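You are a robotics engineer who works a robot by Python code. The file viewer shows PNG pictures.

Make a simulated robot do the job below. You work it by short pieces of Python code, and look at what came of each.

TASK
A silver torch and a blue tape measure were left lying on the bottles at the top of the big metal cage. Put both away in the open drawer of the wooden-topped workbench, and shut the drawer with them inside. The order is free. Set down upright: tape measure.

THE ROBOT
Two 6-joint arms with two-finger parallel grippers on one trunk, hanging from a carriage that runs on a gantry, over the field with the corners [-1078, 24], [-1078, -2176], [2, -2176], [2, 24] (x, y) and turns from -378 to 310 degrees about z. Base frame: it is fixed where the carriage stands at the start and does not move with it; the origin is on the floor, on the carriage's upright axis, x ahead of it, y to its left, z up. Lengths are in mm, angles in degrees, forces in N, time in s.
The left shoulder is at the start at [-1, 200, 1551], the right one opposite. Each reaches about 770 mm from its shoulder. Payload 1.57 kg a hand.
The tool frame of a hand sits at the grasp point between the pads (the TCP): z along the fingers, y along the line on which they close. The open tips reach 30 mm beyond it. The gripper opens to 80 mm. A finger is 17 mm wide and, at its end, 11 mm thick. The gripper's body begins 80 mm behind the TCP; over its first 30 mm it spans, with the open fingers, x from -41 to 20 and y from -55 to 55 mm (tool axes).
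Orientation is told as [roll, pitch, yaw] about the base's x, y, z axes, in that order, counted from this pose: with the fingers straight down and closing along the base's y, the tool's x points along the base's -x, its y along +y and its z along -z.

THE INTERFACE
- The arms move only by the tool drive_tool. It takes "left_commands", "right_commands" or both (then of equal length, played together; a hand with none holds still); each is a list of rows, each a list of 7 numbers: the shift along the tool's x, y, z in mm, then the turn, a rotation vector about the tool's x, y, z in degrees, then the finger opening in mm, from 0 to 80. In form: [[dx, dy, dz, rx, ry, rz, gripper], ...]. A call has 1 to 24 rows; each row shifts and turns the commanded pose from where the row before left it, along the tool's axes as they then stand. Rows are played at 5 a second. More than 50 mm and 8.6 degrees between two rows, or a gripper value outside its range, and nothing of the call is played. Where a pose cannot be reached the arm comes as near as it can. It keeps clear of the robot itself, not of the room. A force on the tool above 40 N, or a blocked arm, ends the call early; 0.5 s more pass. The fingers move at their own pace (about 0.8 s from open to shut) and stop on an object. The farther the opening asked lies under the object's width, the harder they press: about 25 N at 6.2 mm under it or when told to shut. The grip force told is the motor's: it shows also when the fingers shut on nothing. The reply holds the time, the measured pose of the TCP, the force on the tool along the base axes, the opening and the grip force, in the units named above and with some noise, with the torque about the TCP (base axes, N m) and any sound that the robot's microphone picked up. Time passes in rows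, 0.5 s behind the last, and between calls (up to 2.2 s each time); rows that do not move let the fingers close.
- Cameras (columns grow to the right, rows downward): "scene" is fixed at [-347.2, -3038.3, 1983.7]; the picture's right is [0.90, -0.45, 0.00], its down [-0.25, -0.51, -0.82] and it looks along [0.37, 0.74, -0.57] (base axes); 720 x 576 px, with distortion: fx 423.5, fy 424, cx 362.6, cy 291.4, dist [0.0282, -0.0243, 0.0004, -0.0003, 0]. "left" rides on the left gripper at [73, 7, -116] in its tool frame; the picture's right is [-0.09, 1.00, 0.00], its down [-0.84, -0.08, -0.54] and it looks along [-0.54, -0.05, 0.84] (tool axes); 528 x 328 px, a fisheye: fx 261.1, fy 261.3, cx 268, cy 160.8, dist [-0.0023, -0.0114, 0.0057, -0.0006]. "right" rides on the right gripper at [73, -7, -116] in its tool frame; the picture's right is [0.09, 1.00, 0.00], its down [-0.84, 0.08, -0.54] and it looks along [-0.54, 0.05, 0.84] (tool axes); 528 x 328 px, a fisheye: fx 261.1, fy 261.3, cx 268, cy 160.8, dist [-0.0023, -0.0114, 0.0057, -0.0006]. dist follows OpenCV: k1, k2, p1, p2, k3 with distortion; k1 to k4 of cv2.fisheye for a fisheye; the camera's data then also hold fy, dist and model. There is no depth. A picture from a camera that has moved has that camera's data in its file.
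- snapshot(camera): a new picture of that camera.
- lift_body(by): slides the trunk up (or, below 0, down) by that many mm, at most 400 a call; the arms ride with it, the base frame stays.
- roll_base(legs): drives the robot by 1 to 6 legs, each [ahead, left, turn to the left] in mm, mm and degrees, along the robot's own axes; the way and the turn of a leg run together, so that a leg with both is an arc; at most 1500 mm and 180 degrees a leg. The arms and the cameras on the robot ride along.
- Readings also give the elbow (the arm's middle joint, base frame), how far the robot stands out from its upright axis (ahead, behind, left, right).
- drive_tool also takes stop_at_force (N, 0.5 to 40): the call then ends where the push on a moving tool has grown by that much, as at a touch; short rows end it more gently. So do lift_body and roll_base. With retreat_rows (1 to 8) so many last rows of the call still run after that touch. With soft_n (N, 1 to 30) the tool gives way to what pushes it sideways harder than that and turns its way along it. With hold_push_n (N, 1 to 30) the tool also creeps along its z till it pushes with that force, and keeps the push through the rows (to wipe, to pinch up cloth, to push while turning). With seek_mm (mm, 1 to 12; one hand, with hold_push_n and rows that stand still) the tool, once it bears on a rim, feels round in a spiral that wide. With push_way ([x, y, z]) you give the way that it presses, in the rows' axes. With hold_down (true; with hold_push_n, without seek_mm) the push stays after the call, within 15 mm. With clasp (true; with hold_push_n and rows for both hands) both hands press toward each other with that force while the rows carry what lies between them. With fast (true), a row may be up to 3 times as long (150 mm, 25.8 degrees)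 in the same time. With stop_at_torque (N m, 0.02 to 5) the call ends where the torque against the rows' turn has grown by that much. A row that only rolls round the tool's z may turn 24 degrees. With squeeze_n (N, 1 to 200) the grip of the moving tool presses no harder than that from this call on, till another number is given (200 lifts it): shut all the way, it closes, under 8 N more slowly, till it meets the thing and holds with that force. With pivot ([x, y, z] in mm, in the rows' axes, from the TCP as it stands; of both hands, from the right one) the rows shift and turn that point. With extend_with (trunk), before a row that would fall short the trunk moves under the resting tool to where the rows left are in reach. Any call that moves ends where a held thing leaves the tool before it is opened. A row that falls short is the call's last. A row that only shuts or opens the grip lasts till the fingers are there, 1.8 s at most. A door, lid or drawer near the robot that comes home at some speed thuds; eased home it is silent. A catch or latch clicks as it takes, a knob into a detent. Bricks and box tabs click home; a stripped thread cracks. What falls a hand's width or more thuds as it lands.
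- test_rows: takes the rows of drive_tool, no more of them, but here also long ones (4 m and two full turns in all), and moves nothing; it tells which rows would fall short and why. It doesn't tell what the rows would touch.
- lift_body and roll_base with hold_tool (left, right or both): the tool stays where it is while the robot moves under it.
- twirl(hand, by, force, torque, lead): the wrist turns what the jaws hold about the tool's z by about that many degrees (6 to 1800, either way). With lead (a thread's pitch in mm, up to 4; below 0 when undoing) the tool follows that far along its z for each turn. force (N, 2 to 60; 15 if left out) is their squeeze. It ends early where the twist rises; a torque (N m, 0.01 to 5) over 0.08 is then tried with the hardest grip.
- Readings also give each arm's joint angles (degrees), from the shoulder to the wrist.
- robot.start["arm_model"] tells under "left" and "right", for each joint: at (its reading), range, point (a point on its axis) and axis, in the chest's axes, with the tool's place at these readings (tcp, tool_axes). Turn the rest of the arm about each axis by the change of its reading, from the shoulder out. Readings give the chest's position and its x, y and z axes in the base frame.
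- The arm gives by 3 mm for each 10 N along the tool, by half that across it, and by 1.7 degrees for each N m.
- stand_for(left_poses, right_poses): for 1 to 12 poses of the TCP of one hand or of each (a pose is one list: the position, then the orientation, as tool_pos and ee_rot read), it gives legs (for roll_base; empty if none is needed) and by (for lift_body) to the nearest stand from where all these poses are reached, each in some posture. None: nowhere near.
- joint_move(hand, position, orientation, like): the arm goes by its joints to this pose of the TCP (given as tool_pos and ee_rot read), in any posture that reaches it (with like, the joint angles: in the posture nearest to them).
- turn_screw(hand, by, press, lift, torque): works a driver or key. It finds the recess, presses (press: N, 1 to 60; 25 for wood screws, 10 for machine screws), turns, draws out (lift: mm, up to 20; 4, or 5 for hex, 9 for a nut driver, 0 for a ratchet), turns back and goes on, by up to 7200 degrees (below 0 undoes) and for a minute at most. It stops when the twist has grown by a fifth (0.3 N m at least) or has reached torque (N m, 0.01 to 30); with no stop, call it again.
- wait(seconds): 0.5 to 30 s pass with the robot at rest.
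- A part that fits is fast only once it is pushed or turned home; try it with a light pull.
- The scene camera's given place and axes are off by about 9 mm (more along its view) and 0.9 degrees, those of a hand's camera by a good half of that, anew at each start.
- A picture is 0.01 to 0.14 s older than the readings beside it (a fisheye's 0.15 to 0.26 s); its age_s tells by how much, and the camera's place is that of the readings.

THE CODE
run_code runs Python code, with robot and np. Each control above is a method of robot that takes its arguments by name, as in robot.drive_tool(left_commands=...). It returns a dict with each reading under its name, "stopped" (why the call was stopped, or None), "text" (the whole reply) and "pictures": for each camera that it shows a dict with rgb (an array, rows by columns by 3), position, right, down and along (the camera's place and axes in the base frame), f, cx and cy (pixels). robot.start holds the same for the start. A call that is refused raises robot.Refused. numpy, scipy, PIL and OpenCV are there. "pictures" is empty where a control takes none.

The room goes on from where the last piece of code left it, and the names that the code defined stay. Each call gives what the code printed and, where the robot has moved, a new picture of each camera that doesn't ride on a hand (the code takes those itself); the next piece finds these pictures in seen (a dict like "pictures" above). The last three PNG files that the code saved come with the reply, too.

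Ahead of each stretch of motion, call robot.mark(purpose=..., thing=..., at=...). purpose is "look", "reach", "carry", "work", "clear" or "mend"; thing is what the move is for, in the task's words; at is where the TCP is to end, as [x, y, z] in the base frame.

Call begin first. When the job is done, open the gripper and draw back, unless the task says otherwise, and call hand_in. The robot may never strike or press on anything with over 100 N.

Request:
begin()

```text
The code runs in /workdir/runs/start0.
t: 0.0
left_tool_pos: [321.1, 198.9, 1200.2]
left_ee_rot: [0.0, -57.3, 0.0]
left_ft_force: [-0.2, -0.7, -0.8]
left_torque: [-0.01, 0.01, 0.0]
left_grip_width: 79.9
left_gripper_force: 0.0
left_joint angles: [0.0, -25.0, 0.0, 137.4, 0.0, -55.0, 0.0]
left_elbow: [-98.9, 201.1, 1262.7]
right_tool_pos: [518.8, -199.7, 1200.6]
right_ee_rot: [0.1, -57.4, 0.0]
right_ft_force: [0.3, 0.2, 0.7]
right_torque: [-0.03, -0.01, 0.03]
right_grip_width: 80.0
right_gripper_force: 0.0
right_joint angles: [0.0, 13.0, 0.0, 99.3, 0.0, -54.9, 0.0]
right_elbow: [99.9, -202.3, 1265.1]
trunk travel left (down, up): [-551.0, 85.0]
robot x, y, heading: [1.6, 0.8, -0.1]
stands out: [551.0, 156.0, 263.0, 263.0]
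chest position: [-0.7, 1.0, 1550.2]
chest axes: [[1.0, 0.0, 0.0], [0.0, 1.0, 0.0], [0.0, 0.0, 1.0]]
at 0 s; pictures: scene
```

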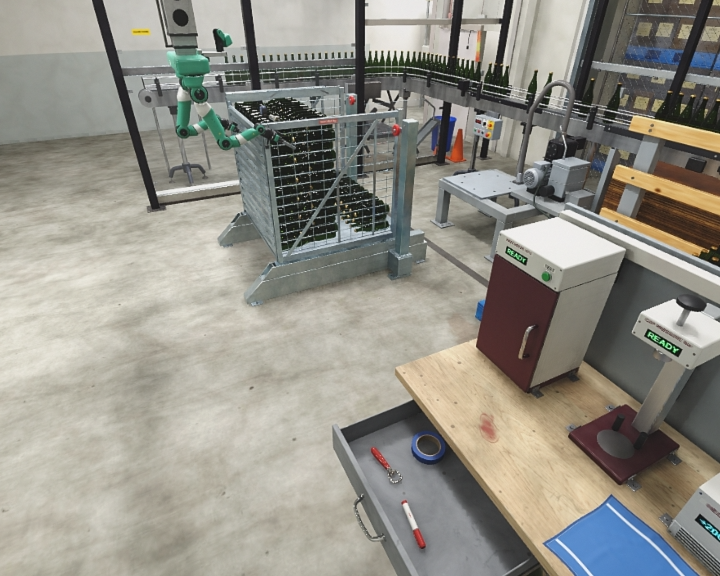

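```python
from PIL import Image
import cv2
print(robot.start.keys())
for k,v in robot.start.items():
    if k not in ('pictures','text'): print(k,v)
sc=robot.start['pictures']['scene']
print({k:v for k,v in sc.items() if k!='rgb'})
L=robot.snapshot(camera='left'); R=robot.snapshot(camera='right')
print(L['text'])
def save(im,name,s=2,box=None):
    I=Image.fromarray(np.asarray(im).astype(np.uint8))
    if box: I=I.crop(box)
    I=I.resize((int(I.width*s),int(I.height*s)),Image.LANCZOS); I.save(name)
l0=L['pictures']['left']; r0=R['pictures']['right']
print({k:v for k,v in l0.items() if k!='rgb'})
save(l0['rgb'],'l0.png');save(r0['rgb'],'r0.png');save(sc['rgb'],'s0.png',4,(160,60,440,260))
```

```text
dict_keys(['stopped', 'text', 't', 'left_tool_pos', 'left_ee_rot', 'left_ft_force', 'left_torque', 'left_grip_width', 'left_gripper_force', 'left_joint angles', 'left_elbow', 'right_tool_pos', 'right_ee_rot', 'right_ft_force', 'right_torque', 'right_grip_width', 'right_gripper_force', 'right_joint angles', 'right_elbow', 'trunk travel left (down, up)', 'robot x, y, heading', 'stands out', 'chest position', 'chest axes', 'pictures', 'arm_model'])
stopped None
t 0.0
left_tool_pos [321.1, 198.9, 1200.2]
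left_ee_rot [0.0, -57.3, 0.0]
left_ft_force [-0.2, -0.7, -0.8]
left_torque [-0.01, 0.01, 0.0]
left_grip_width 79.9
left_gripper_force 0.0
left_joint angles [0.0, -25.0, 0.0, 137.4, 0.0, -55.0, 0.0]
left_elbow [-98.9, 201.1, 1262.7]
right_tool_pos [518.8, -199.7, 1200.6]
right_ee_rot [0.1, -57.4, 0.0]
right_ft_force [0.3, 0.2, 0.7]
right_torque [-0.03, -0.01, 0.03]
right_grip_width 80.0
right_gripper_force 0.0
right_joint angles [0.0, 13.0, 0.0, 99.3, 0.0, -54.9, 0.0]
right_elbow [99.9, -202.3, 1265.1]
trunk travel left (down, up) [-551.0, 85.0]
robot x, y, heading [1.6, 0.8, -0.1]
stands out [551.0, 156.0, 263.0, 263.0]
chest position [-0.7, 1.0, 1550.2]
chest axes [[1.0, 0.0, 0.0], [0.0, 1.0, 0.0], [0.0, 0.0, 1.0]]
arm_model {'left': {'at': [0.0, -25.03, 0.0, 137.44, -0.02, -55.0, 0.02], 'range': [[-107.0, 107.0], [-66.0, 124.0], [0.0, 0.0], [2.0, 147.0], [-164.0, 164.0], [-55.0, 115.0], [-172.0, 172.0]], 'point': [[0.0, 199.6, 95.2], [0.0, 199.6, 0.0], [-38.4, 199.6, -82.3], [-97.9, 199.6, -288.6], [-15.6, 199.6, -290.8], [132.2, 199.6, -229.8], [191.2, 199.6, -267.5]], 'axis': [[0.0, 0.0, 1.0], [0.0, -1.0, 0.0], [0.0, 0.0, 0.0], [0.0, -1.0, 0.0], [-0.9244, 0.0, -0.3814], [0.0001, -1.0, -0.0003], [-0.8426, -0.0003, 0.5385]], 'slides': [False, False, False, False, False, False, False], 'tcp': [321.8, 199.6, -351.0], 'tool_axes': [[-0.5385, -0.0001, -0.8426], [-0.0002, 1.0, 0.0001], [0.8426, 0.0003, -0.5385]]}, 'right': {'at': [0.0, 13.04, 0.0, 99.3, 0.0, -54.92, 0.0], 'range': [[-107.0, 107.0], [-66.0, 124.0], [0.0, 0.0], [2.0, 147.0], [-164.0, 164.0], [-55.0, 115.0], [-172.0, 172.0]], 'point': [[0.0, -199.6, 95.2], [0.0, -199.6, 0.0], [20.5, -199.6, -88.5], [100.9, -199.6, -287.5], [183.2, -199.6, -289.8], [331.1, -199.6, -229.1], [390.0, -199.6, -266.8]], 'axis': [[0.0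, 0.0, -1.0], [0.0, -1.0, 0.0], [0.0, 0.0, 0.0], [0.0, -1.0, 0.0], [0.9249, 0.0, 0.3801], [0.0, -1.0, 0.0], [0.8427, 0.0, -0.5384]], 'slides': [False, False, False, False, False, False, False], 'tcp': [520.7, -199.6, -350.2], 'tool_axes': [[-0.5384, 0.0, -0.8427], [0.0, 1.0, 0.0], [0.8427, 0.0, -0.5384]]}}
{'position': array([ -347.2, -3038.3,  1983.7]), 'right': array([ 0.8953, -0.4455,  0.    ]), 'down': array([-0.2534, -0.5094, -0.8224]), 'along': array([ 0.3663,  0.7363, -0.5689]), 'f': 423.5, 'cx': 362.6, 'cy': 291.4, 'fy': 424.0, 'dist': array([ 0.0282, -0.0243,  0.0004, -0.0003,  0.    ]), 'model': 'radial', 'age_s': 0.095}
taken
{'position': array([ 183.8,  206.5, 1201.2]), 'right': array([0.0476, 0.9958, 0.0782]), 'down': array([-0.005 , -0.0781,  0.997 ]), 'along': array([ 0.9989, -0.0479,  0.0013]), 'f': 261.1, 'cx': 268.0, 'cy': 160.8, 'fy': 261.3, 'dist': array([-0.0023, -0.0114,  0.0057, -0.0006]), 'model': 'fisheye', 'age_s': 0.259}
at 0 s; pictures: l0.png, r0.png, s0.png
```

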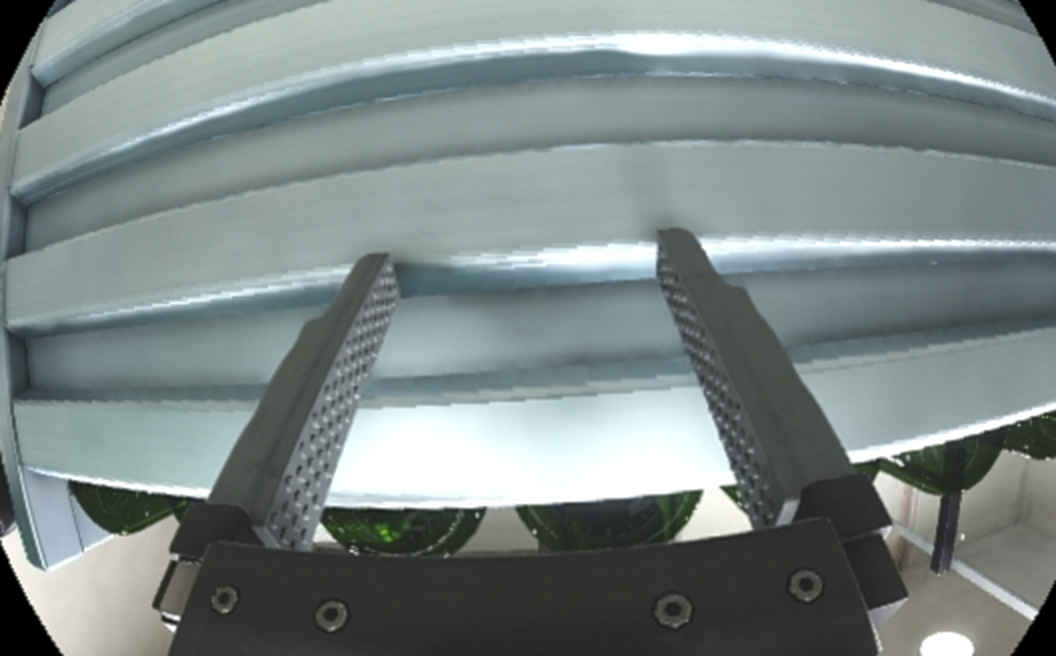

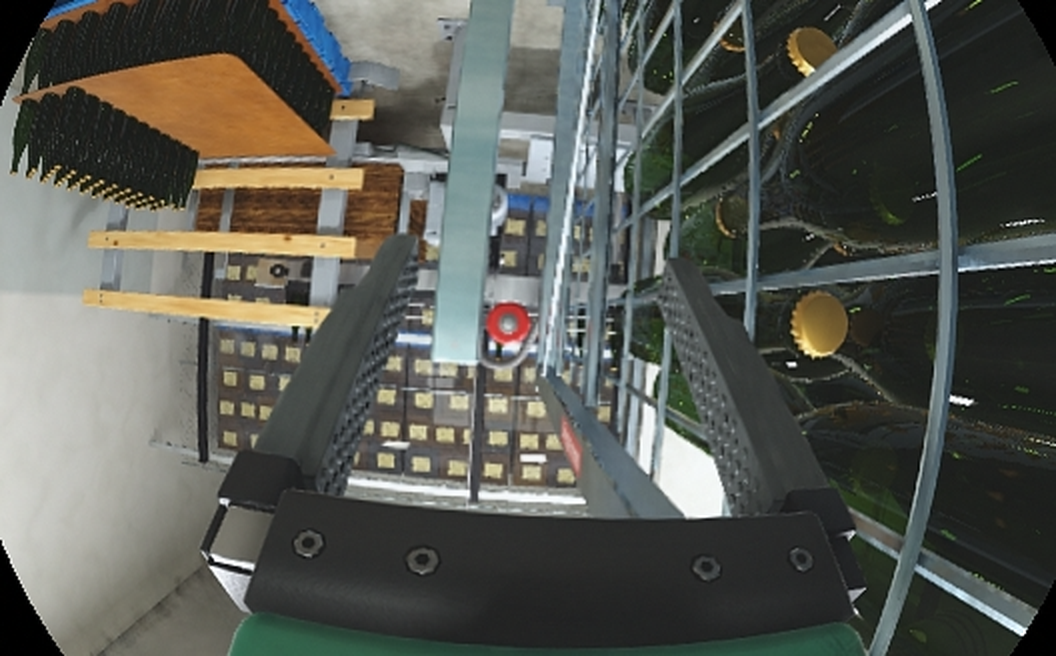

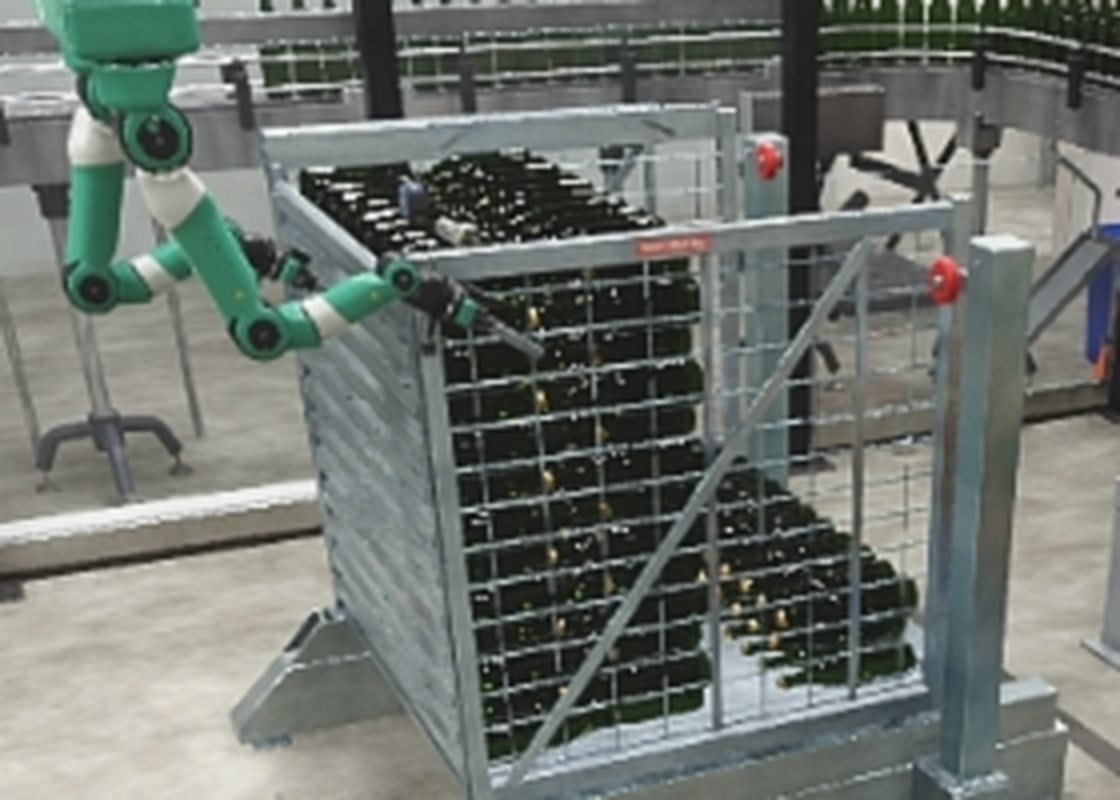

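```python
from scipy.spatial.transform import Rotation as Rot
def ray(c,u,v):
    K=np.array([[c['f'],0,c['cx']],[0,c.get('fy',c['f']),c['cy']],[0,0,1.]])
    p=np.array([[[u,v]]],float)
    if c.get('model')=='fisheye': q=cv2.fisheye.undistortPoints(p,K,np.array(c['dist'],float))[0,0]
    else: q=cv2.undistortPoints(p,K,np.array(c['dist'],float))[0,0]
    d=q[0]*np.array(c['right'])+q[1]*np.array(c['down'])+np.array(c['along'])
    return np.array(c['position'],float),d/np.linalg.norm(d)
def hit(c,u,v,ax,val):
    o,d=ray(c,u,v); return o+d*(val-o[ax])/d[ax]
def proj(c,P):
    P=np.atleast_2d(np.array(P,float))-np.array(c['position'])
    X=np.stack([P@np.array(c['right']),P@np.array(c['down']),P@np.array(c['along'])],1)
    K=np.array([[c['f'],0,c['cx']],[0,c.get('fy',c['f']),c['cy']],[0,0,1.]])
    if c.get('model')=='fisheye':
        r=np.hypot(X[:,0],X[:,1]); th=np.arctan2(r,X[:,2]); k=c['dist']
        td=th*(1+k[0]*th**2+k[1]*th**4+k[2]*th**6+k[3]*th**8)
        return np.stack([K[0,0]*td*X[:,0]/r+K[0,2],K[1,1]*td*X[:,1]/r+K[1,2]],1)
    return cv2.projectPoints(X,np.zeros(3),np.zeros(3),K,np.array(c['dist'],float))[0][:,0]
def tri(obs):
    A=np.zeros((3,3));b=np.zeros(3);rs=[]
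    for c,u,v in obs:
        o,d=ray(c,u,v);M=np.eye(3)-np.outer(d,d);A+=M;b+=M@o;rs.append((o,M))
    p=np.linalg.solve(A,b);return p,[round(float(np.linalg.norm(M@(p-o))),1) for o,M in rs]
np.set_printoptions(precision=1,suppress=True)
def avgsnap(cam,n=6):
    ps=[robot.snapshot(camera=cam)['pictures'][cam] for _ in range(n)]
    c=dict(ps[-1]); c['rgb']=np.mean([p['rgb'].astype(float) for p in ps],0); return c
sA=avgsnap('scene',8)
save(sA['rgb'],'a.png',10,(220,80,320,150))
save(sA['rgb'],'b.png',4,(310,340,590,576))
print(proj(sA,[robot.start['left_tool_pos'],robot.start['right_tool_pos'],robot.start['left_elbow'],robot.start['right_elbow']]))
for z in (1250,1300,1350): print(z,hit(sA,263,109,2,z),hit(sA,274,118,2,z))
```

```text
[[245.7 128.7]
 [289.7 139.1]
 [182.2 125.8]
 [224.5 136.5]]
1250 [ 550.7  543.5 1250. ] [ 540.2  210.7 1250. ]
1300 [ 489.5  299.4 1300. ] [ 479.7  -10.7 1300. ]
1350 [ 428.3   55.3 1350. ] [ 419.3 -232.1 1350. ]
at 0 s; pictures: a.png, b.png
```

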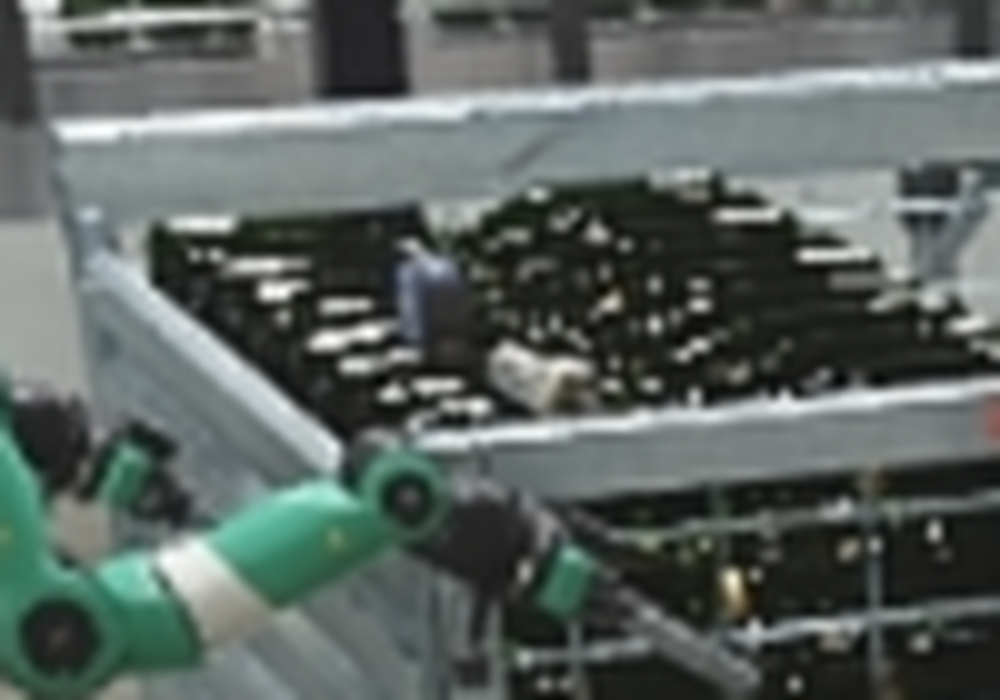

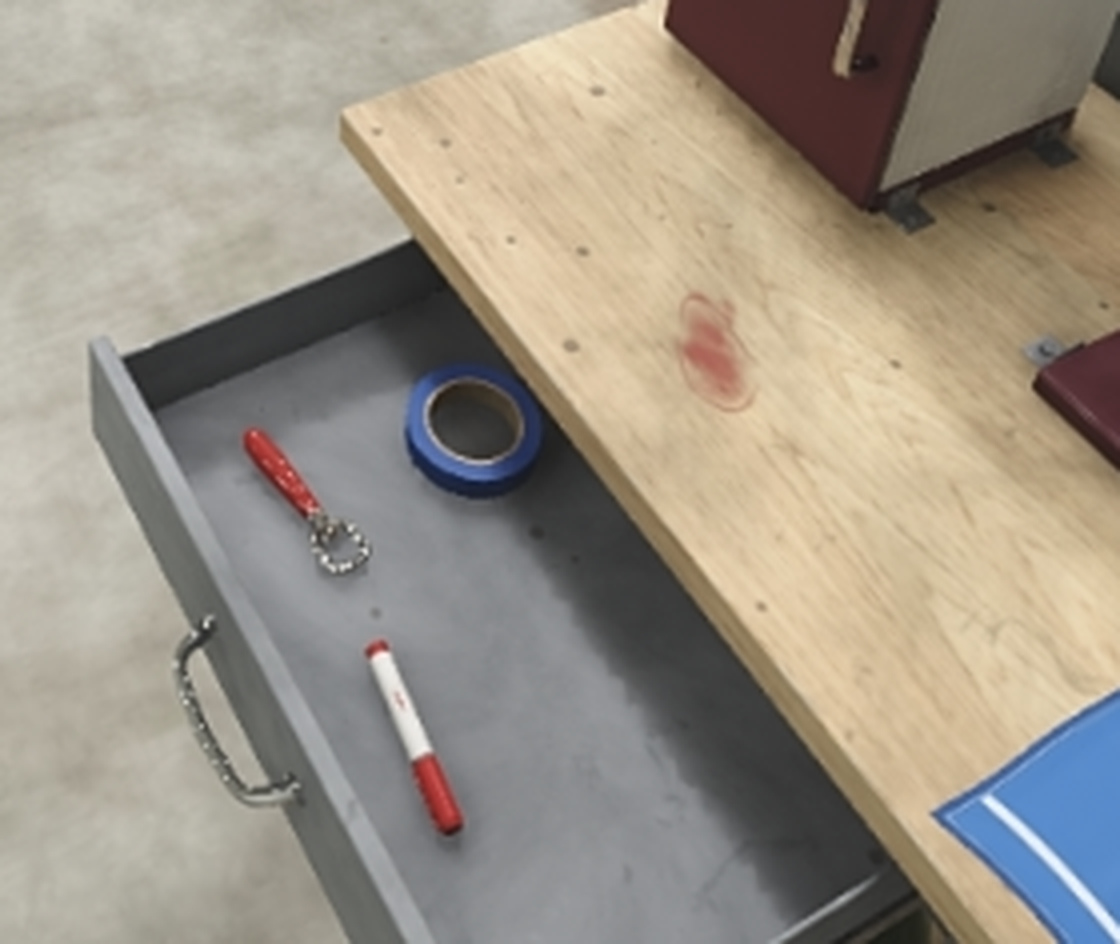

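```python
from scipy.optimize import least_squares
save(sA['rgb'],'a.png',8,(165,60,295,160))
ch=np.array(robot.start['chest position'])
pts=[robot.start['left_elbow'],robot.start['right_elbow'],ch+[331.1,-199.6,-229.1],ch+[0,-199.6,0]]
pts=np.array(pts,float)+np.array([[0,-35,0],[0,-35,0],[0,-28,0],[0,-45,0]])
obs=np.array([[183,132.5],[225.7,143.7],[260.7,129.5],[199.3,93.5]])-0.5
def rotcam(c,rv,dp=(0,0,0)):
    Rm=Rot.from_rotvec(rv).as_matrix();d=dict(c)
    for k in('right','down','along'): d[k]=Rm@np.array(c[k])
    d['position']=np.array(c['position'])+np.array(dp);return d
r=least_squares(lambda x:np.r_[(proj(rotcam(sA,x),pts)-obs).ravel(),x/0.01*0.5],np.zeros(3))
print(np.degrees(r.x),r.fun)
S=rotcam(sA,r.x)
# cage
print('rail top near corner',tri([(S,261,124),(l0,22,284)]))
for x in (370,390,410):
    print(x,'wall top',hit(l0,265,251,0,x),hit(l0,35,238,0,x),hit(l0,500,210,0,x),hit(S,229,106,0,x),hit(S,253,124.5,0,x),'far rail',hit(S,225.5,92.5,0,x))
for y in(-160,-140,-120): print(y,hit(S,262,124,1,y),hit(S,400,110,1,y),hit(r0,272,188,1,y),hit(r0,340,256,1,y))
print('red knob',tri([(S,396,129.5),(r0,254,161)]))
print('red label',tri([(S,328,121),(r0,285.5,222)]))
for z in (1260,1280,1300,1320,1340): print(z,hit(S,263.5,115,2,z),hit(S,273.5,117.5,2,z))
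```

```text
[ 0.5 -0.4 -0.1] [ 0.2 -0.3  0.1 -0.5 -0.   0.  -0.3  0.7  0.4 -0.4 -0.1]
rail top near corner (array([ 362.8, -127.6, 1330.8]), [2.5, 2.5])
370 wall top [ 370.   190.1 1268.3] [ 370.   -71.8 1267.7] [ 370.   417.  1266.1] [ 370.   932.9 1257.9] [ 370.   133.3 1271.6] far rail [ 370.   991.3 1353.9]
390 wall top [ 390.   188.3 1275.5] [ 390.  -101.7 1274.9] [ 390.   439.6 1273.1] [ 390.  1043.6 1237.7] [ 390.   221.8 1251.7] far rail [ 390.  1103.6 1336.3]
410 wall top [ 410.   186.5 1282.7] [ 410.  -131.6 1282. ] [ 410.   462.2 1280.1] [ 410.  1154.4 1217.5] [ 410.   310.2 1231.8] far rail [ 410.  1216.  1318.7]
-160 [ 362.1 -160.  1335. ] [1400.  -160.  1333.4] [1009.7 -160.  1267.5] [ 503.5 -160.  1247.1]
-140 [ 367.  -140.  1330.5] [1412.1 -140.  1328.9] [1278.9 -140.  1295.9] [ 555.6 -140.  1266.7]
-120 [ 372. -120. 1326.] [1424.3 -120.  1324.4] [1548.2 -120.  1324.3] [ 607.6 -120.  1286.3]
red knob (array([1344.4, -208.9, 1210.1]), [1.8, 1.8])
red label (array([ 829.5, -144.7, 1307.2]), [0.1, 0.1])
1260 [ 535.4  459.5 1260. ] [ 580.3  342.1 1260. ]
1280 [ 511.   362.8 1280. ] [ 554.7  248.7 1280. ]
1300 [ 486.6  266.2 1300. ] [ 529.1  155.2 1300. ]
1320 [ 462.2  169.5 1320. ] [ 503.4   61.8 1320. ]
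1340 [ 437.8   72.8 1340. ] [ 477.8  -31.6 1340. ]
at 0 s; pictures: a.png
```

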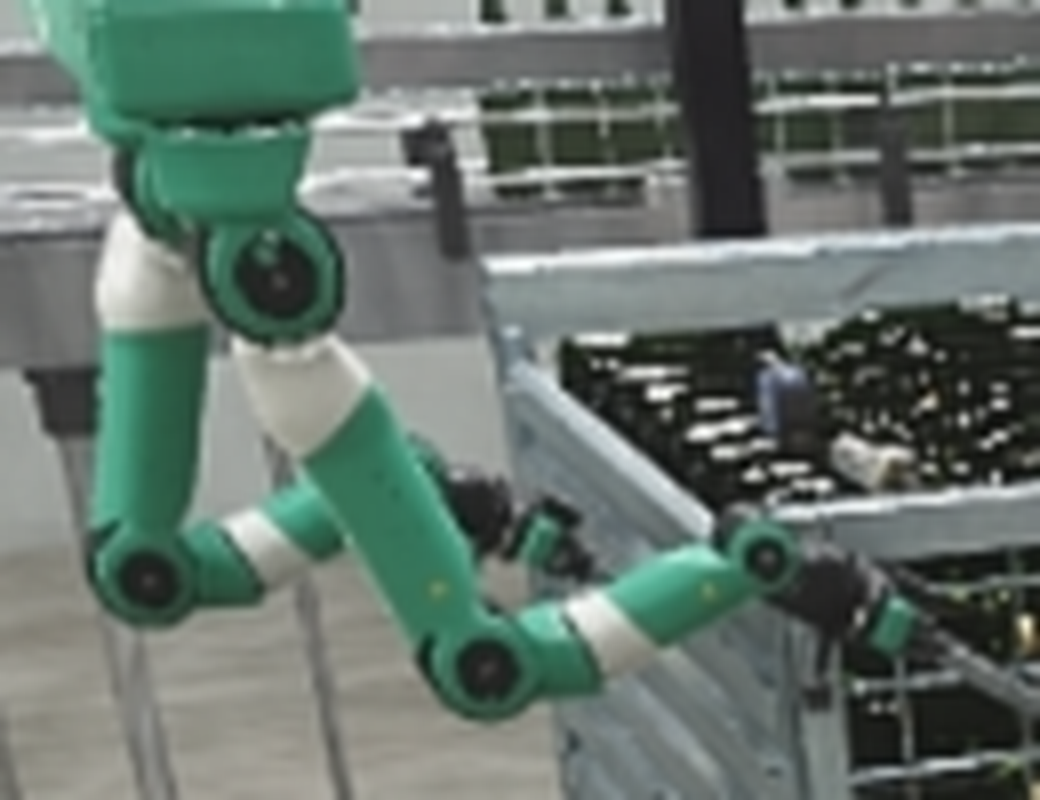

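```python
AM=robot.start['arm_model']
def fk(hand,q,full=False):
    m=AM[hand];Rm=np.eye(3);t=np.zeros(3);P=[]
    for i in range(7):
        a=np.array(m['axis'][i]);p=np.array(m['point'][i])
        P.append(Rm@p+t)
        if np.linalg.norm(a)<.5: continue
        Ri=Rot.from_rotvec(a/np.linalg.norm(a)*np.radians(q[i]-m['at'][i])).as_matrix()
        t=t+Rm@(p-Ri@p);Rm=Rm@Ri
    tcp=Rm@np.array(m['tcp'])+t;Rt=Rm@np.array(m['tool_axes']).T
    return (tcp,Rt,P) if full else (tcp,Rt)
R0=np.diag([-1.,1,-1])
def rpy2R(e): return Rot.from_euler('xyz',e,degrees=True).as_matrix()@R0
def R2rpy(R): return Rot.from_matrix(R@R0).as_euler('xyz',degrees=True)
def Rz(a): return Rot.from_euler('z',a,degrees=True).as_matrix()
def wrap(a): return (a+180)%360-180
def ik(hand,p,R,chest,head=0):
    # analytic, both wrist branches; returns list of (q, margin)
    m=AM[hand];H=Rz(head);p=H.T@(np.array(p,float)-np.array(chest,float));R=H.T@R
    P=np.array(m['point']);sh=P[1];Lw=np.linalg.norm(np.array(m['tcp'])-P[5])
    w=p-Lw*R[:,2]-sh
    yaw=np.degrees(np.arctan2(w[1],w[0]));r=np.hypot(w[0],w[1]);d=np.hypot(r,w[2])
    u=P[3]-P[1];f=P[5]-P[3];a=np.linalg.norm(u);b=np.linalg.norm(f)
    if d>a+b or d<abs(a-b): return []
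    au0=np.degrees(np.arctan2(u[2],u[0]));af0=np.degrees(np.arctan2(f[2],f[0]))
    au=np.degrees(np.arctan2(w[2],r)-np.arccos((a*a+d*d-b*b)/(2*a*d)))
    af=np.degrees(np.arctan2(w[2],r)+np.arccos((b*b+d*d-a*a)/(2*b*d)))
    q=np.array(m['at'],float);q[0]=yaw*m['axis'][0][2];q[1]+=au-au0;q[3]+=(af-au)-(af0-au0);q[4:]=0
    _,Rn=fk(hand,q);M=Rn.T@R
    s=-1 if hand=='left' else 1
    e=Rot.from_matrix(M).as_euler('ZYZ',degrees=True);out=[]
    for al,be,ga in((e[0],e[1],e[2]),(wrap(e[0]+180),-e[1],wrap(e[2]+180))):
        qq=q.copy();qq[4]=s*al;qq[5]=-be;qq[6]=s*ga
        rg=np.array(m['range']);mg=np.minimum(qq-rg[:,0],rg[:,1]-qq);mg[2]=999
        out.append((qq,mg.min()))
    return sorted(out,key=lambda x:-x[1])
import warnings;warnings.filterwarnings('ignore')
for h in('left','right'):
    q=[20,10,0,90,130,70,-40];p,R_=fk(h,q);print(h,ik(h,p,R_,[0,0,0]))
def ori(yaw,dip,roll=0):
    # fingers point along heading yaw, dip below level; roll 0 = camera underneath, 180 = on top
    return rpy2R([0,-(90-dip),yaw])@Rz(roll)
for yaw in(-90,-60,-30,0,30,60,90):
  for dip in(25,45,60,75):
    s=[]
    for roll in(0,180):
        o=ik('left',[490,270,1340],ori(yaw,dip,roll),[0,0,1635])
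        s.append((o[0][0].round(),round(o[0][1])) if o else None)
    print(yaw,dip,s)
for z in(700,750,800):
    a=hit(S,404,500.5,2,z);b=hit(S,423,547.5,2,z);print(z,'pen',a,b,np.linalg.norm(a-b),'floor corner',hit(S,349,442,2,z),hit(S,421,412,2,z))
for z in(800,850,900,950):
    print(z,'bench corner',hit(S,395.5,368,2,z),hit(S,559,574,2,z),'drawer front top',hit(S,335,425,2,z),hit(S,413,575,2,z),'side',hit(S,341,429.5,2,z),hit(S,413,400,2,z),'near side',hit(S,505,575,2,z),hit(S,534,557,2,z))
```

```text
left [(array([ 20.,  10.,   0.,  90., 130.,  70., -40.]), np.float64(33.99256211611464)), (array([ 20.,  10.,   0.,  90., -50., -70., 140.]), np.float64(-14.99043310263447))]
right [(array([ 20.,  10.,   0.,  90., 130.,  70., -40.]), np.float64(33.98864447425058)), (array([ 20.,  10.,   0.,  90., -50., -70., 140.]), np.float64(-15.037041772227028))]
-90 25 [None, None]
-90 45 [None, None]
-90 60 [(array([  20.,   63.,    0.,   36., -150.,  108.,   77.]), 7), (array([  20.,   63.,    0.,   36., -150.,  108., -103.]), 7)]
-90 75 [(array([  15.,   58.,    0.,   53., -164.,  114.,   81.]), 0), (array([  15.,   58.,    0.,   53., -164.,  114.,  -99.]), 0)]
-60 25 [(array([  32.,   41.,    0.,   59., -114.,   96.,   98.]), 19), (array([  32.,   41.,    0.,   59., -114.,   96.,  -82.]), 19)]
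-60 45 [(array([  27.,   43.,    0.,   70., -133.,  104.,  109.]), 11), (array([  27.,   43.,    0.,   70., -133.,  104.,  -71.]), 11)]
-60 60 [(array([  21.,   47.,    0.,   72., -148.,  110.,  112.]), 5), (array([  21.,   47.,    0.,   72., -148.,  110.,  -68.]), 5)]
-60 75 [(array([  15.,   51.,    0.,   69., -164.,  115.,  113.]), 0), (array([  15.,   51.,    0.,   69., -164.,  115.,  -67.]), 0)]
-30 25 [(array([  29.,   19.,    0.,   97., -127.,   77.,  128.]), 37), (array([  29.,   19.,    0.,   97., -127.,   77.,  -52.]), 37)]
-30 45 [(array([  23.,   29.,    0.,   98., -145.,   95.,  140.]), 19), (array([  23.,   29.,    0.,   98., -145.,   95.,  -40.]), 19)]
-30 60 [(array([  18.,   37.,    0.,   92., -157.,  107.,  143.]), 7), (array([  18.,   37.,    0.,   92., -157.,  107.,  -37.]), 7)]
-30 75 [(array([  13.,   46.,    0.,   80., -169.,  114.,  143.]), -5), (array([  13.,   46.,    0.,   80., -169.,  114.,  -37.]), -5)]
0 25 [(array([  14.,    8.,    0.,  113., -165.,   58.,  166.]), -1), (array([  14.,    8.,    0.,  113., -165.,   58.,  -14.]), -1)]
0 45 [(array([  12.,   21.,    0.,  111., -172.,   88.,  171.]), -8), (array([  12.,   21.,    0.,  111., -172.,   88.,   -9.]), -8)]
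0 60 [(array([  11.,   32.,    0.,  101., -175.,  104.,  172.]), -11), (array([  11.,   32.,    0.,  101., -175.,  104.,   -8.]), -11)]
0 75 [(array([   9.,   43.,    0.,   85., -177.,  113.,  172.]), -13), (array([   9.,   43.,    0.,   85., -177.,  113.,   -8.]), -13)]
30 25 [(array([  -6.,   12.,    0.,  108.,  144.,   65., -146.]), 20), (array([ -6.,  12.,   0., 108., 144.,  65.,  34.]), 20)]
30 45 [(array([  -1.,   24.,    0.,  107.,  158.,   90., -157.]), 6), (array([ -1.,  24.,   0., 107., 158.,  90.,  23.]), 6)]
30 60 [(array([   2.,   34.,    0.,   98.,  166.,  105., -159.]), -2), (array([  2.,  34.,   0.,  98., 166., 105.,  21.]), -2)]
30 75 [(array([   5.,   44.,    0.,   83.,  173.,  114., -159.]), -9), (array([  5.,  44.,   0.,  83., 173., 114.,  21.]), -9)]
60 25 [(array([ -15.,   28.,    0.,   83.,  119.,   86., -115.]), 29), (array([-15.,  28.,   0.,  83., 119.,  86.,  65.]), 29)]
60 45 [(array([  -9.,   34.,    0.,   87.,  138.,   99., -126.]), 16), (array([ -9.,  34.,   0.,  87., 138.,  99.,  54.]), 16)]
60 60 [(array([  -4.,   41.,    0.,   84.,  152.,  108., -129.]), 7), (array([ -4.,  41.,   0.,  84., 152., 108.,  51.]), 7)]
60 75 [(array([   2.,   48.,    0.,   76.,  166.,  115., -129.]), -2), (array([  2.,  48.,   0.,  76., 166., 115.,  51.]), -2)]
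90 25 [None, None]
90 45 [(array([-10.,  53.,   0.,  50., 133., 106., -92.]), 9), (array([-10.,  53.,   0.,  50., 133., 106.,  88.]), 9)]
90 60 [(array([ -5.,  53.,   0.,  59., 148., 111., -97.]), 4), (array([ -5.,  53.,   0.,  59., 148., 111.,  83.]), 4)]
90 75 [(array([  1.,  54.,   0.,  62., 163., 115., -99.]), 0), (array([  1.,  54.,   0.,  62., 163., 115.,  81.]), 0)]
700 pen [  100.4 -2439.1   700. ] [   77.6 -2581.    700. ] 143.7562924751562 floor corner [   36.3 -2170.3   700. ] [  337.8 -2171.4   700. ]
750 pen [   83.  -2462.4   750. ] [   61.  -2598.8   750. ] 138.1569977616268 floor corner [   21.4 -2204.1   750. ] [  311.1 -2205.2   750. ]
800 pen [   65.5 -2485.8   800. ] [   44.5 -2616.6   800. ] 132.55770304809744 floor corner [    6.4 -2237.9   800. ] [  284.4 -2238.9   800. ]
800 bench corner [  313.6 -2011.6   800. ] [  315.4 -2820.9   800. ] drawer front top [   -7.8 -2155.8   800. ] [  -13.6 -2659.8   800. ] side [    3.  -2181.6   800. ] [  288.3 -2180.3   800. ] near side [  192.6 -2762.2   800. ] [  288.7 -2763.3   800. ]
850 bench corner [  285.7 -2055.    850. ] [  287.5 -2830.    850. ] drawer front top [  -22.1 -2193.1   850. ] [  -27.7 -2675.8   850. ] side [  -11.8 -2217.8   850. ] [  261.5 -2216.6   850. ] near side [  169.8 -2773.8   850. ] [  261.9 -2774.9   850. ]
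900 bench corner [  257.7 -2098.4   900. ] [  259.5 -2839.2   900. ] drawer front top [  -36.5 -2230.4   900. ] [  -41.8 -2691.8   900. ] side [  -26.6 -2254.    900. ] [  234.7 -2252.8   900. ] near side [  147.  -2785.5   900. ] [  235.  -2786.6   900. ]
950 bench corner [  229.8 -2141.7   950. ] [  231.5 -2848.4   950. ] drawer front top [  -50.8 -2267.6   950. ] [  -55.8 -2707.8   950. ] side [  -41.4 -2290.2   950. ] [  207.8 -2289.1   950. ] near side [  124.2 -2797.2   950. ] [  208.1 -2798.2   950. ]
at 0 s; pictures: none, as the robot has not moved
```

```python
def best(h,p,R,ch,hd):
    o=[x for x in ik(h,p,R,ch,hd) if x[0][5]>0]
    return (list(o[0][0].round().astype(int)),round(o[0][1])) if o else None
def fmt(b): return 'none' if b is None else '%s m%d'%(' '.join('%4d'%x for x in b[0]),b[1])
for cz in(1550,1635):
  for z in(1335,1400,1470):
    for dip in(40,55,70):
        print(cz,z,dip,'L-',fmt(best('left',[490,270,z],ori(-90,dip),[0,0,cz],0)),'| L+',fmt(best('left',[490,270,z],ori(90,dip),[0,0,cz],0)),'| R',fmt(best('right',[515,100,z-15],ori(90,dip),[0,0,cz],20)))
```

```text
1550 1335 40 L- none | L+  -12   57    0   57  125  114 -102 m1 | R    6   47    0   75 -131  100  124 m15
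1550 1335 55 L-   22   70    0   39 -143  118   83 m-3 | L+   -7   59    0   63  139  120 -105 m-5 | R    0   53    0   72 -145  108  126 m7
1550 1335 70 L-   17   66    0   53 -157  123   85 m-8 | L+   -1   61    0   65  156  124 -104 m-9 | R   -5   60    0   63 -160  114  125 m1
1550 1400 40 L- none | L+  -12   63    0   60  121  119 -111 m-4 | R    6   54    0   78 -129  107  131 m8
1550 1400 55 L-   22   77    0   39 -141  123   88 m-8 | L+   -7   67    0   63  136  125 -111 m-10 | R    0   61    0   73 -143  115  131 m0
1550 1400 70 L-   17   75    0   51 -155  129   88 m-14 | L+   -1   70    0   64  153  130 -107 m-15 | R   -5   68    0   62 -159  120  128 m-5
1550 1470 40 L- none | L+  -12   72    0   58  118  122 -117 m-7 | R    6   63    0   77 -127  112  138 m3
1550 1470 55 L-   22   90    0   27 -140  124   88 m-9 | L+   -7   77    0   58  133  129 -115 m-14 | R    0   71    0   69 -141  120  135 m-5
1550 1470 70 L-   17   87    0   41 -155  130   89 m-15 | L+   -1   81    0   56  152  133 -109 m-18 | R   -5   79    0   56 -158  124  129 m-9
1635 1335 40 L- none | L+  -12   53    0   44  129  104  -88 m11 | R    6   42    0   65 -132   90  112 m25
1635 1335 55 L-   22   69    0   20 -147  102   71 m13 | L+   -7   52    0   56  143  109  -95 m6 | R    0   46    0   65 -147   97  118 m17
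1635 1335 70 L-   17   59    0   48 -159  112   80 m3 | L+   -1   53    0   61  158  113  -98 m2 | R   -5   53    0   58 -162  101  120 m2
1635 1400 40 L- none | L+  -12   56    0   55  126  112  -99 m3 | R    6   45    0   73 -131   98  121 m17
1635 1400 55 L-   22   68    0   37 -144  115   81 m0 | L+   -7   57    0   62  140  117 -103 m-2 | R    0   51    0   71 -146  106  124 m9
1635 1400 70 L-   17   64    0   53 -157  121   84 m-6 | L+   -1   59    0   65  156  122 -102 m-7 | R   -5   58    0   63 -161  111  124 m3
1635 1470 40 L- none | L+  -12   62    0   60  122  118 -109 m-3 | R    6   52    0   78 -130  105  130 m10
1635 1470 55 L-   22   75    0   40 -141  122   87 m-7 | L+   -7   65    0   64  137  124 -110 m-9 | R    0   59    0   73 -144  114  130 m1
1635 1470 70 L-   17   73    0   52 -155  128   88 m-13 | L+   -1   67    0   64  154  129 -106 m-14 | R   -5   66    0   63 -159  119  127 m-4
at 0 s; pictures: none, as the robot has not moved
```

```python
print(hit(S,269,115,2,1320),hit(S,277,118.5,2,1320))
state=dict(robot.start)
def upd(r):
    for k,v in r.items():
        if k!='pictures': state[k]=v
    return r
def pose(h): return np.array(state[h+'_tool_pos'],float),rpy2R(state[h+'_ee_rot'])
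def chest(): return np.array(state['chest position'],float),state['robot x, y, heading'][2]
def wfk(h,q,ch=None,hd=None):
    if ch is None: ch,hd=chest()
    p,R_=fk(h,q);return Rz(hd)@p+ch,Rz(hd)@Rot.from_matrix(R_).as_matrix()
def rows_from(start,poses,grips):
    p,R_=start;rows=[]
    if np.isscalar(grips): grips=[grips]*len(poses)
    for (p2,R2),g in zip(poses,grips):
        rows.append([float(x) for x in np.r_[R_.T@(p2-p),Rot.from_matrix(R_.T@R2).as_rotvec(degrees=True),g]]);p,R_=p2,R2
    return rows
def resample(dense,n=None,ds=40,da=8.0):
    c=[0]
    for (p,R_),(p2,R2) in zip(dense[:-1],dense[1:]):
        c.append(c[-1]+max(np.linalg.norm(p2-p)/ds,np.degrees(Rot.from_matrix(R_.T@R2).magnitude())/da))
    c=np.array(c);n=n or max(1,int(np.ceil(c[-1])))
    return [dense[int(np.argmin(abs(c-c[-1]*(i+1)/n)))] if i<n-1 else dense[-1] for i in range(n)]
from scipy.interpolate import PchipInterpolator
for yaw,dip in((85,35),(75,35),(80,40)):
    print(fmt(best('right',[500,40,1505],ori(yaw,dip,180),[0,0,1635],20)))
qR0=np.array(state['right_joint angles'])
qR1=[x for x in ik('right',[500,40,1505],ori(80,35,180),[0,0,1635],20) if x[0][5]>0][0][0]
kn=[0,.12,.33,.45,.75,1]
Q=np.array([qR0,[6,14,0,99,0,-38,0],[10,22,0,95,0,-5,0],[10,30,0,91,-3,18,0],[8,45,0,85,-75,62,-20],qR1])
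sp=PchipInterpolator(kn,Q)
dense=[wfk('right',sp(t)) for t in np.linspace(0,1,1000)]
ps=resample(dense,ds=45,da=8.2);print(len(ps))
for p,R_ in ps: print(p,np.round(R_[:,2],1))
```

```text
[ 497.7  153.1 1320. ] [ 516.3   21.5 1320. ]
  14   50    0   94 -120  112  -39 m3
  13   46    0  104 -126  110  -30 m5
  12   50    0   98 -127  115  -33 m0
32
[ 533.8 -228.7 1226.5] [ 0.9 -0.1 -0.4]
[ 545.5 -252.3 1257.7] [ 1.  -0.1 -0.3]
[ 554.7 -267.8 1291.6] [ 1.  -0.1 -0.2]
[ 562.5 -281.4 1328.9] [ 1.  -0.1 -0. ]
[ 567.7 -292.  1368.3] [ 1.  -0.2  0.1]
[ 569.4 -298.5 1408.6] [ 1.  -0.2  0.3]
[ 567.3 -299.8 1447.3] [ 0.9 -0.2  0.4]
[ 561.9 -298.8 1486.5] [ 0.8 -0.1  0.5]
[ 553.4 -296.5 1523.9] [ 0.8 -0.1  0.6]
[ 541.5 -292.3 1558.6] [ 0.7 -0.1  0.7]
[ 527.4 -284.2 1589.2] [ 0.6 -0.1  0.8]
[ 517.1 -270.9 1610.8] [ 0.5 -0.   0.9]
[ 509.7 -254.8 1626.1] [0.4 0.1 0.9]
[ 504.4 -237.2 1636.7] [0.4 0.1 0.9]
[ 500.8 -218.  1643.9] [0.4 0.2 0.9]
[ 498.7 -198.2 1647.8] [0.3 0.3 0.9]
[ 498.  -178.8 1648.5] [0.3 0.4 0.9]
[ 498.4 -159.3 1646.3] [0.3 0.5 0.8]
[ 499.8 -140.5 1641.3] [0.3 0.5 0.8]
[ 501.9 -123.  1633.6] [0.3 0.6 0.7]
[ 504.5 -106.4 1623.1] [0.3 0.7 0.6]
[ 507.   -90.8 1609.1] [0.3 0.8 0.6]
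[ 508.4  -76.5 1591.2] [0.3 0.8 0.5]
[ 508.3  -65.8 1572.3] [0.3 0.9 0.4]
[ 507.4  -59.  1553.1] [0.3 0.9 0.3]
[ 506.1  -56.2 1532.9] [0.3 0.9 0.1]
[ 504.4  -58.  1512.8] [0.3 0.9 0. ]
[ 502.3  -64.3 1493.1] [ 0.4  0.9 -0.1]
[ 499.6  -74.8 1474.1] [ 0.4  0.9 -0.2]
[ 495.9  -89.9 1455.4] [ 0.4  0.9 -0.3]
[ 490.3 -110.  1436.9] [ 0.4  0.8 -0.5]
[ 482.5 -133.3 1420.2] [ 0.4  0.7 -0.6]
at 0 s; pictures: none, as the robot has not moved
```

```python
def show(r,hs=('left','right')):
    upd(r);print('t',r.get('t'),'stopped:',r['stopped'],'base',r.get('robot x, y, heading'),'chest',r.get('chest position'))
    for h in hs: print(' ',h,r.get(h+'_tool_pos'),r.get(h+'_ee_rot'),'F',r.get(h+'_ft_force'),'w',r.get(h+'_grip_width'),r.get(h+'_gripper_force'),'q',r.get(h+'_joint angles'),'el',r.get(h+'_elbow'))
    ex=[k for k in r if k not in robot.start]
    for k in ex: print('  ',k,r[k])
    return r
sp=PchipInterpolator([0,.4,1],np.array([qR0,[7,15,0,99,0,-46,0],[11,24,0,98,0,-24,0]]))
dense=[wfk('right',sp(t)) for t in np.linspace(0,1,300)]
ps=resample(dense,ds=35,da=7)
for p,R_ in ps: print(p)
rows=rows_from(pose('right'),ps,80)
print(robot.test_rows(right_commands=rows)['text'])
robot.mark(purpose='reach',thing='silver torch',at=[508,88,1325])
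r=show(robot.drive_tool(right_commands=rows))
print(r['pictures'].keys())
if not r['stopped']:
    r=show(robot.lift_body(by=85))
l1=robot.snapshot(camera='left')['pictures']['left'];r1=robot.snapshot(camera='right')['pictures']['right']
save(l1['rgb'],'a.png');save(r1['rgb'],'b.png')
```

```text
[ 527.1 -229.2 1213. ]
[ 536.2 -254.3 1232.4]
[ 546.9 -273.1 1258.5]
[ 556.8 -286.7 1286.7]
[ 565.5 -297.5 1317. ]
[ 572.6 -305.5 1348.7]
[ 578.  -310.7 1381.7]
[ 581.5 -312.9 1414.7]
every row is in reach
t 2.2 stopped: None base [1.6, 0.8, -0.1] chest [-0.7, 1.0, 1550.2]
  left [321.0, 198.9, 1200.1] [0.0, -57.3, 0.0] F [-0.4, -0.2, -0.8] w 79.9 0.0 q [0.0, -25.0, 0.0, 137.4, 0.0, -55.0, 0.0] el [-98.9, 201.1, 1262.7]
  right [582.4, -312.9, 1414.4] [179.8, -82.1, 169.3] F [0.2, 0.0, -0.5] w 80.0 0.0 q [11.0, 24.2, 0.0, 97.4, -0.1, -23.7, 0.1] el [152.3, -227.8, 1288.8]
   right joints allow a turn about the tool's z of [170.0, -170.0]
dict_keys([])
t 3.9 stopped: None base [1.6, 0.8, -0.1] chest [-1.5, 0.0, 1636.1]
  left [321.3, 199.6, 1284.9] [0.0, -57.3, 0.0] F [-0.9, -0.7, 0.2] w 79.9 0.0 q [0.0, -25.0, 0.0, 137.3, 0.0, -54.9, 0.0] el [-100.4, 200.3, 1349.0]
  right [582.4, -312.9, 1498.5] [179.8, -82.0, 169.3] F [0.0, 0.3, -0.5] w 80.0 0.1 q [10.9, 24.2, 0.0, 97.3, -0.1, -23.6, 0.1] el [150.1, -226.9, 1374.0]
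at 4 s; pictures: scene, a.png, b.png
```

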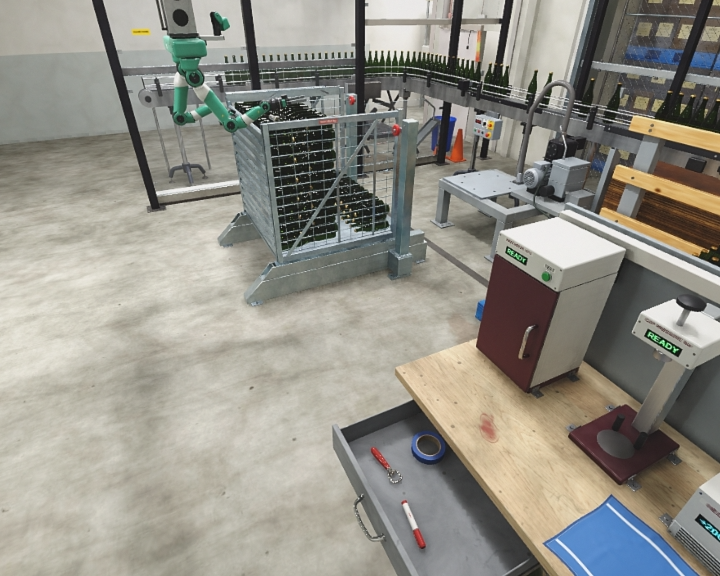

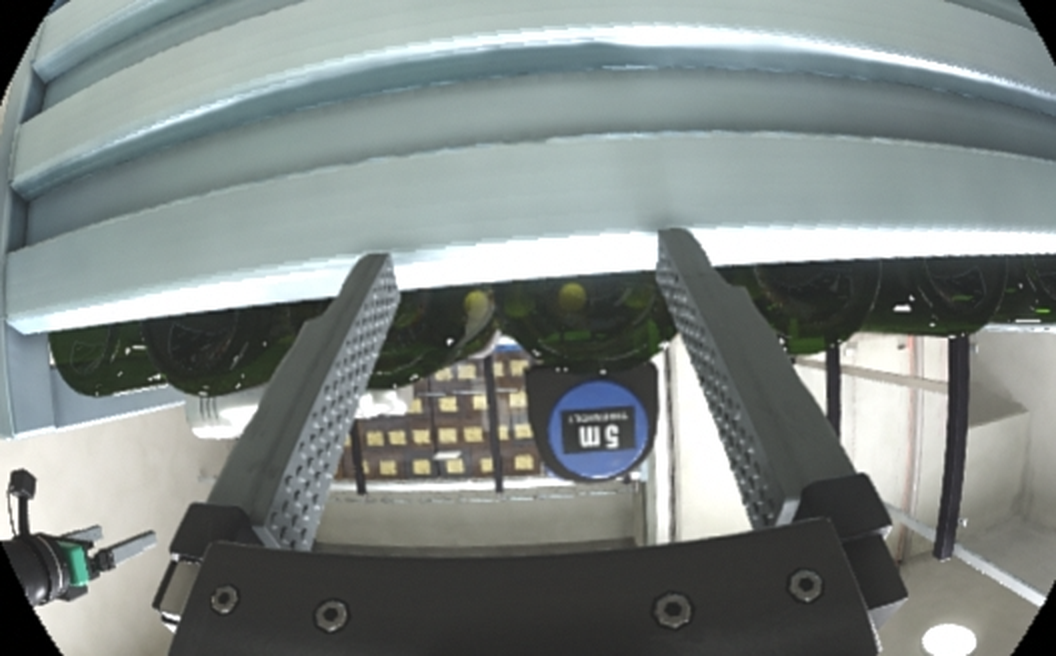

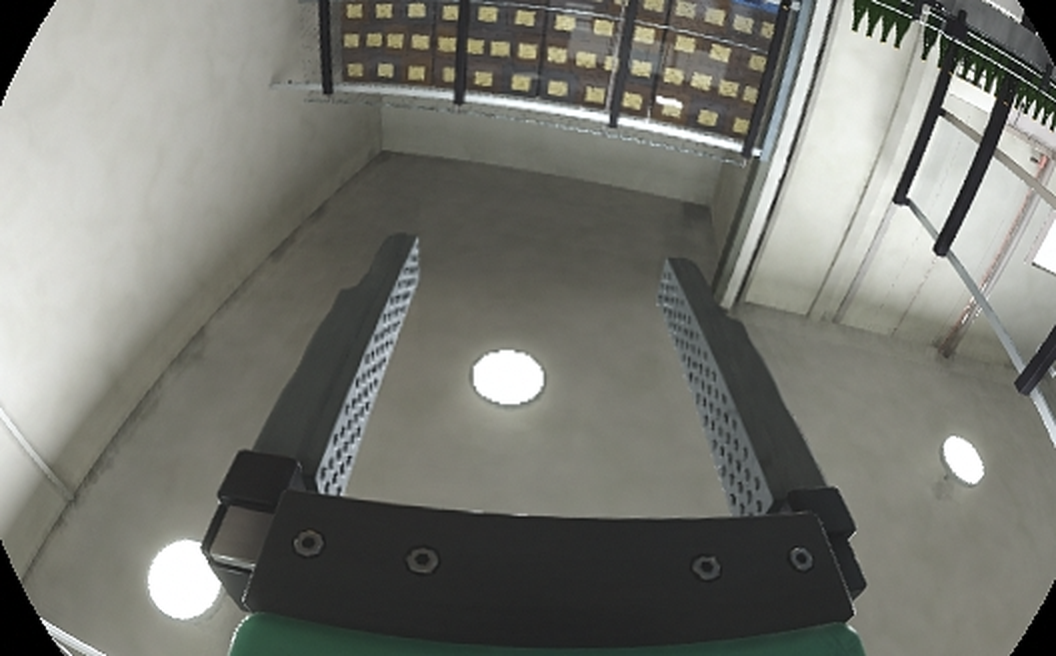

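```python
l1=avgsnap('left',6)
save(l1['rgb'],'a.png',8,(80,165,220,235));save(l1['rgb'],'b.png',10,(245,165,345,250))
print('tape ctr',tri([(l1,299,214),(S,261.3,109.8)]))
print('torch head',tri([(l1,97,206),(S,276.5,118)]))
print('torch tail',tri([(l1,203,200),(S,269.5,115)]))
print('wall top',tri([(l1,265,140),(l0,273,251)]))
for x in(470,485,500):
    print(x,[hit(l1,u,v,0,x) for u,v in((263,183),(328,182),(298,240),(299,214))])
for x in(495,510,525):
    print(x,[hit(l1,u,v,0,x) for u,v in((93,217),(120,217),(180,208),(204,206),(204,195))])
```

```text
tape ctr (array([ 464.1,  222.3, 1345.7]), [0.5, 0.5])
torch head (array([ 490. ,  -61.4, 1336.6]), [4.7, 4.7])
torch tail (array([ 489.7,  108.8, 1328.1]), [0.7, 0.7])
wall top (array([ 374.2,  196.3, 1270.2]), [0.5, 0.5])
470 [array([ 470. ,  185.5, 1309.7]), array([ 470. ,  257.5, 1314.4]), array([ 470. ,  219.9, 1378. ]), array([ 470. ,  222.8, 1347.5])]
485 [array([ 485. ,  184.4, 1311. ]), array([ 485. ,  260.1, 1315.9]), array([ 485. ,  220.5, 1382.8]), array([ 485. ,  223.6, 1350.8])]
500 [array([ 500. ,  183.2, 1312.3]), array([ 500. ,  262.8, 1317.4]), array([ 500. ,  221.2, 1387.7]), array([ 500. ,  224.4, 1354. ])]
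495 [array([ 495. ,  -79. , 1349.7]), array([ 495. ,  -24.1, 1348.8]), array([ 495. ,   74.4, 1337.2]), array([ 495. ,  107.4, 1335.8]), array([ 495. ,  108.9, 1321.9])]
510 [array([ 510. ,  -92.8, 1352.8]), array([ 510. ,  -35.2, 1351.8]), array([ 510. ,   68. , 1339.7]), array([ 510. ,  102.6, 1338.2]), array([ 510. ,  104.2, 1323.7])]
525 [array([ 525. , -106.5, 1355.9]), array([ 525. ,  -46.4, 1354.9]), array([ 525. ,   61.6, 1342.2]), array([ 525. ,   97.8, 1340.7]), array([ 525. ,   99.4, 1325.5])]
at 4 s; pictures: a.png, b.png
```

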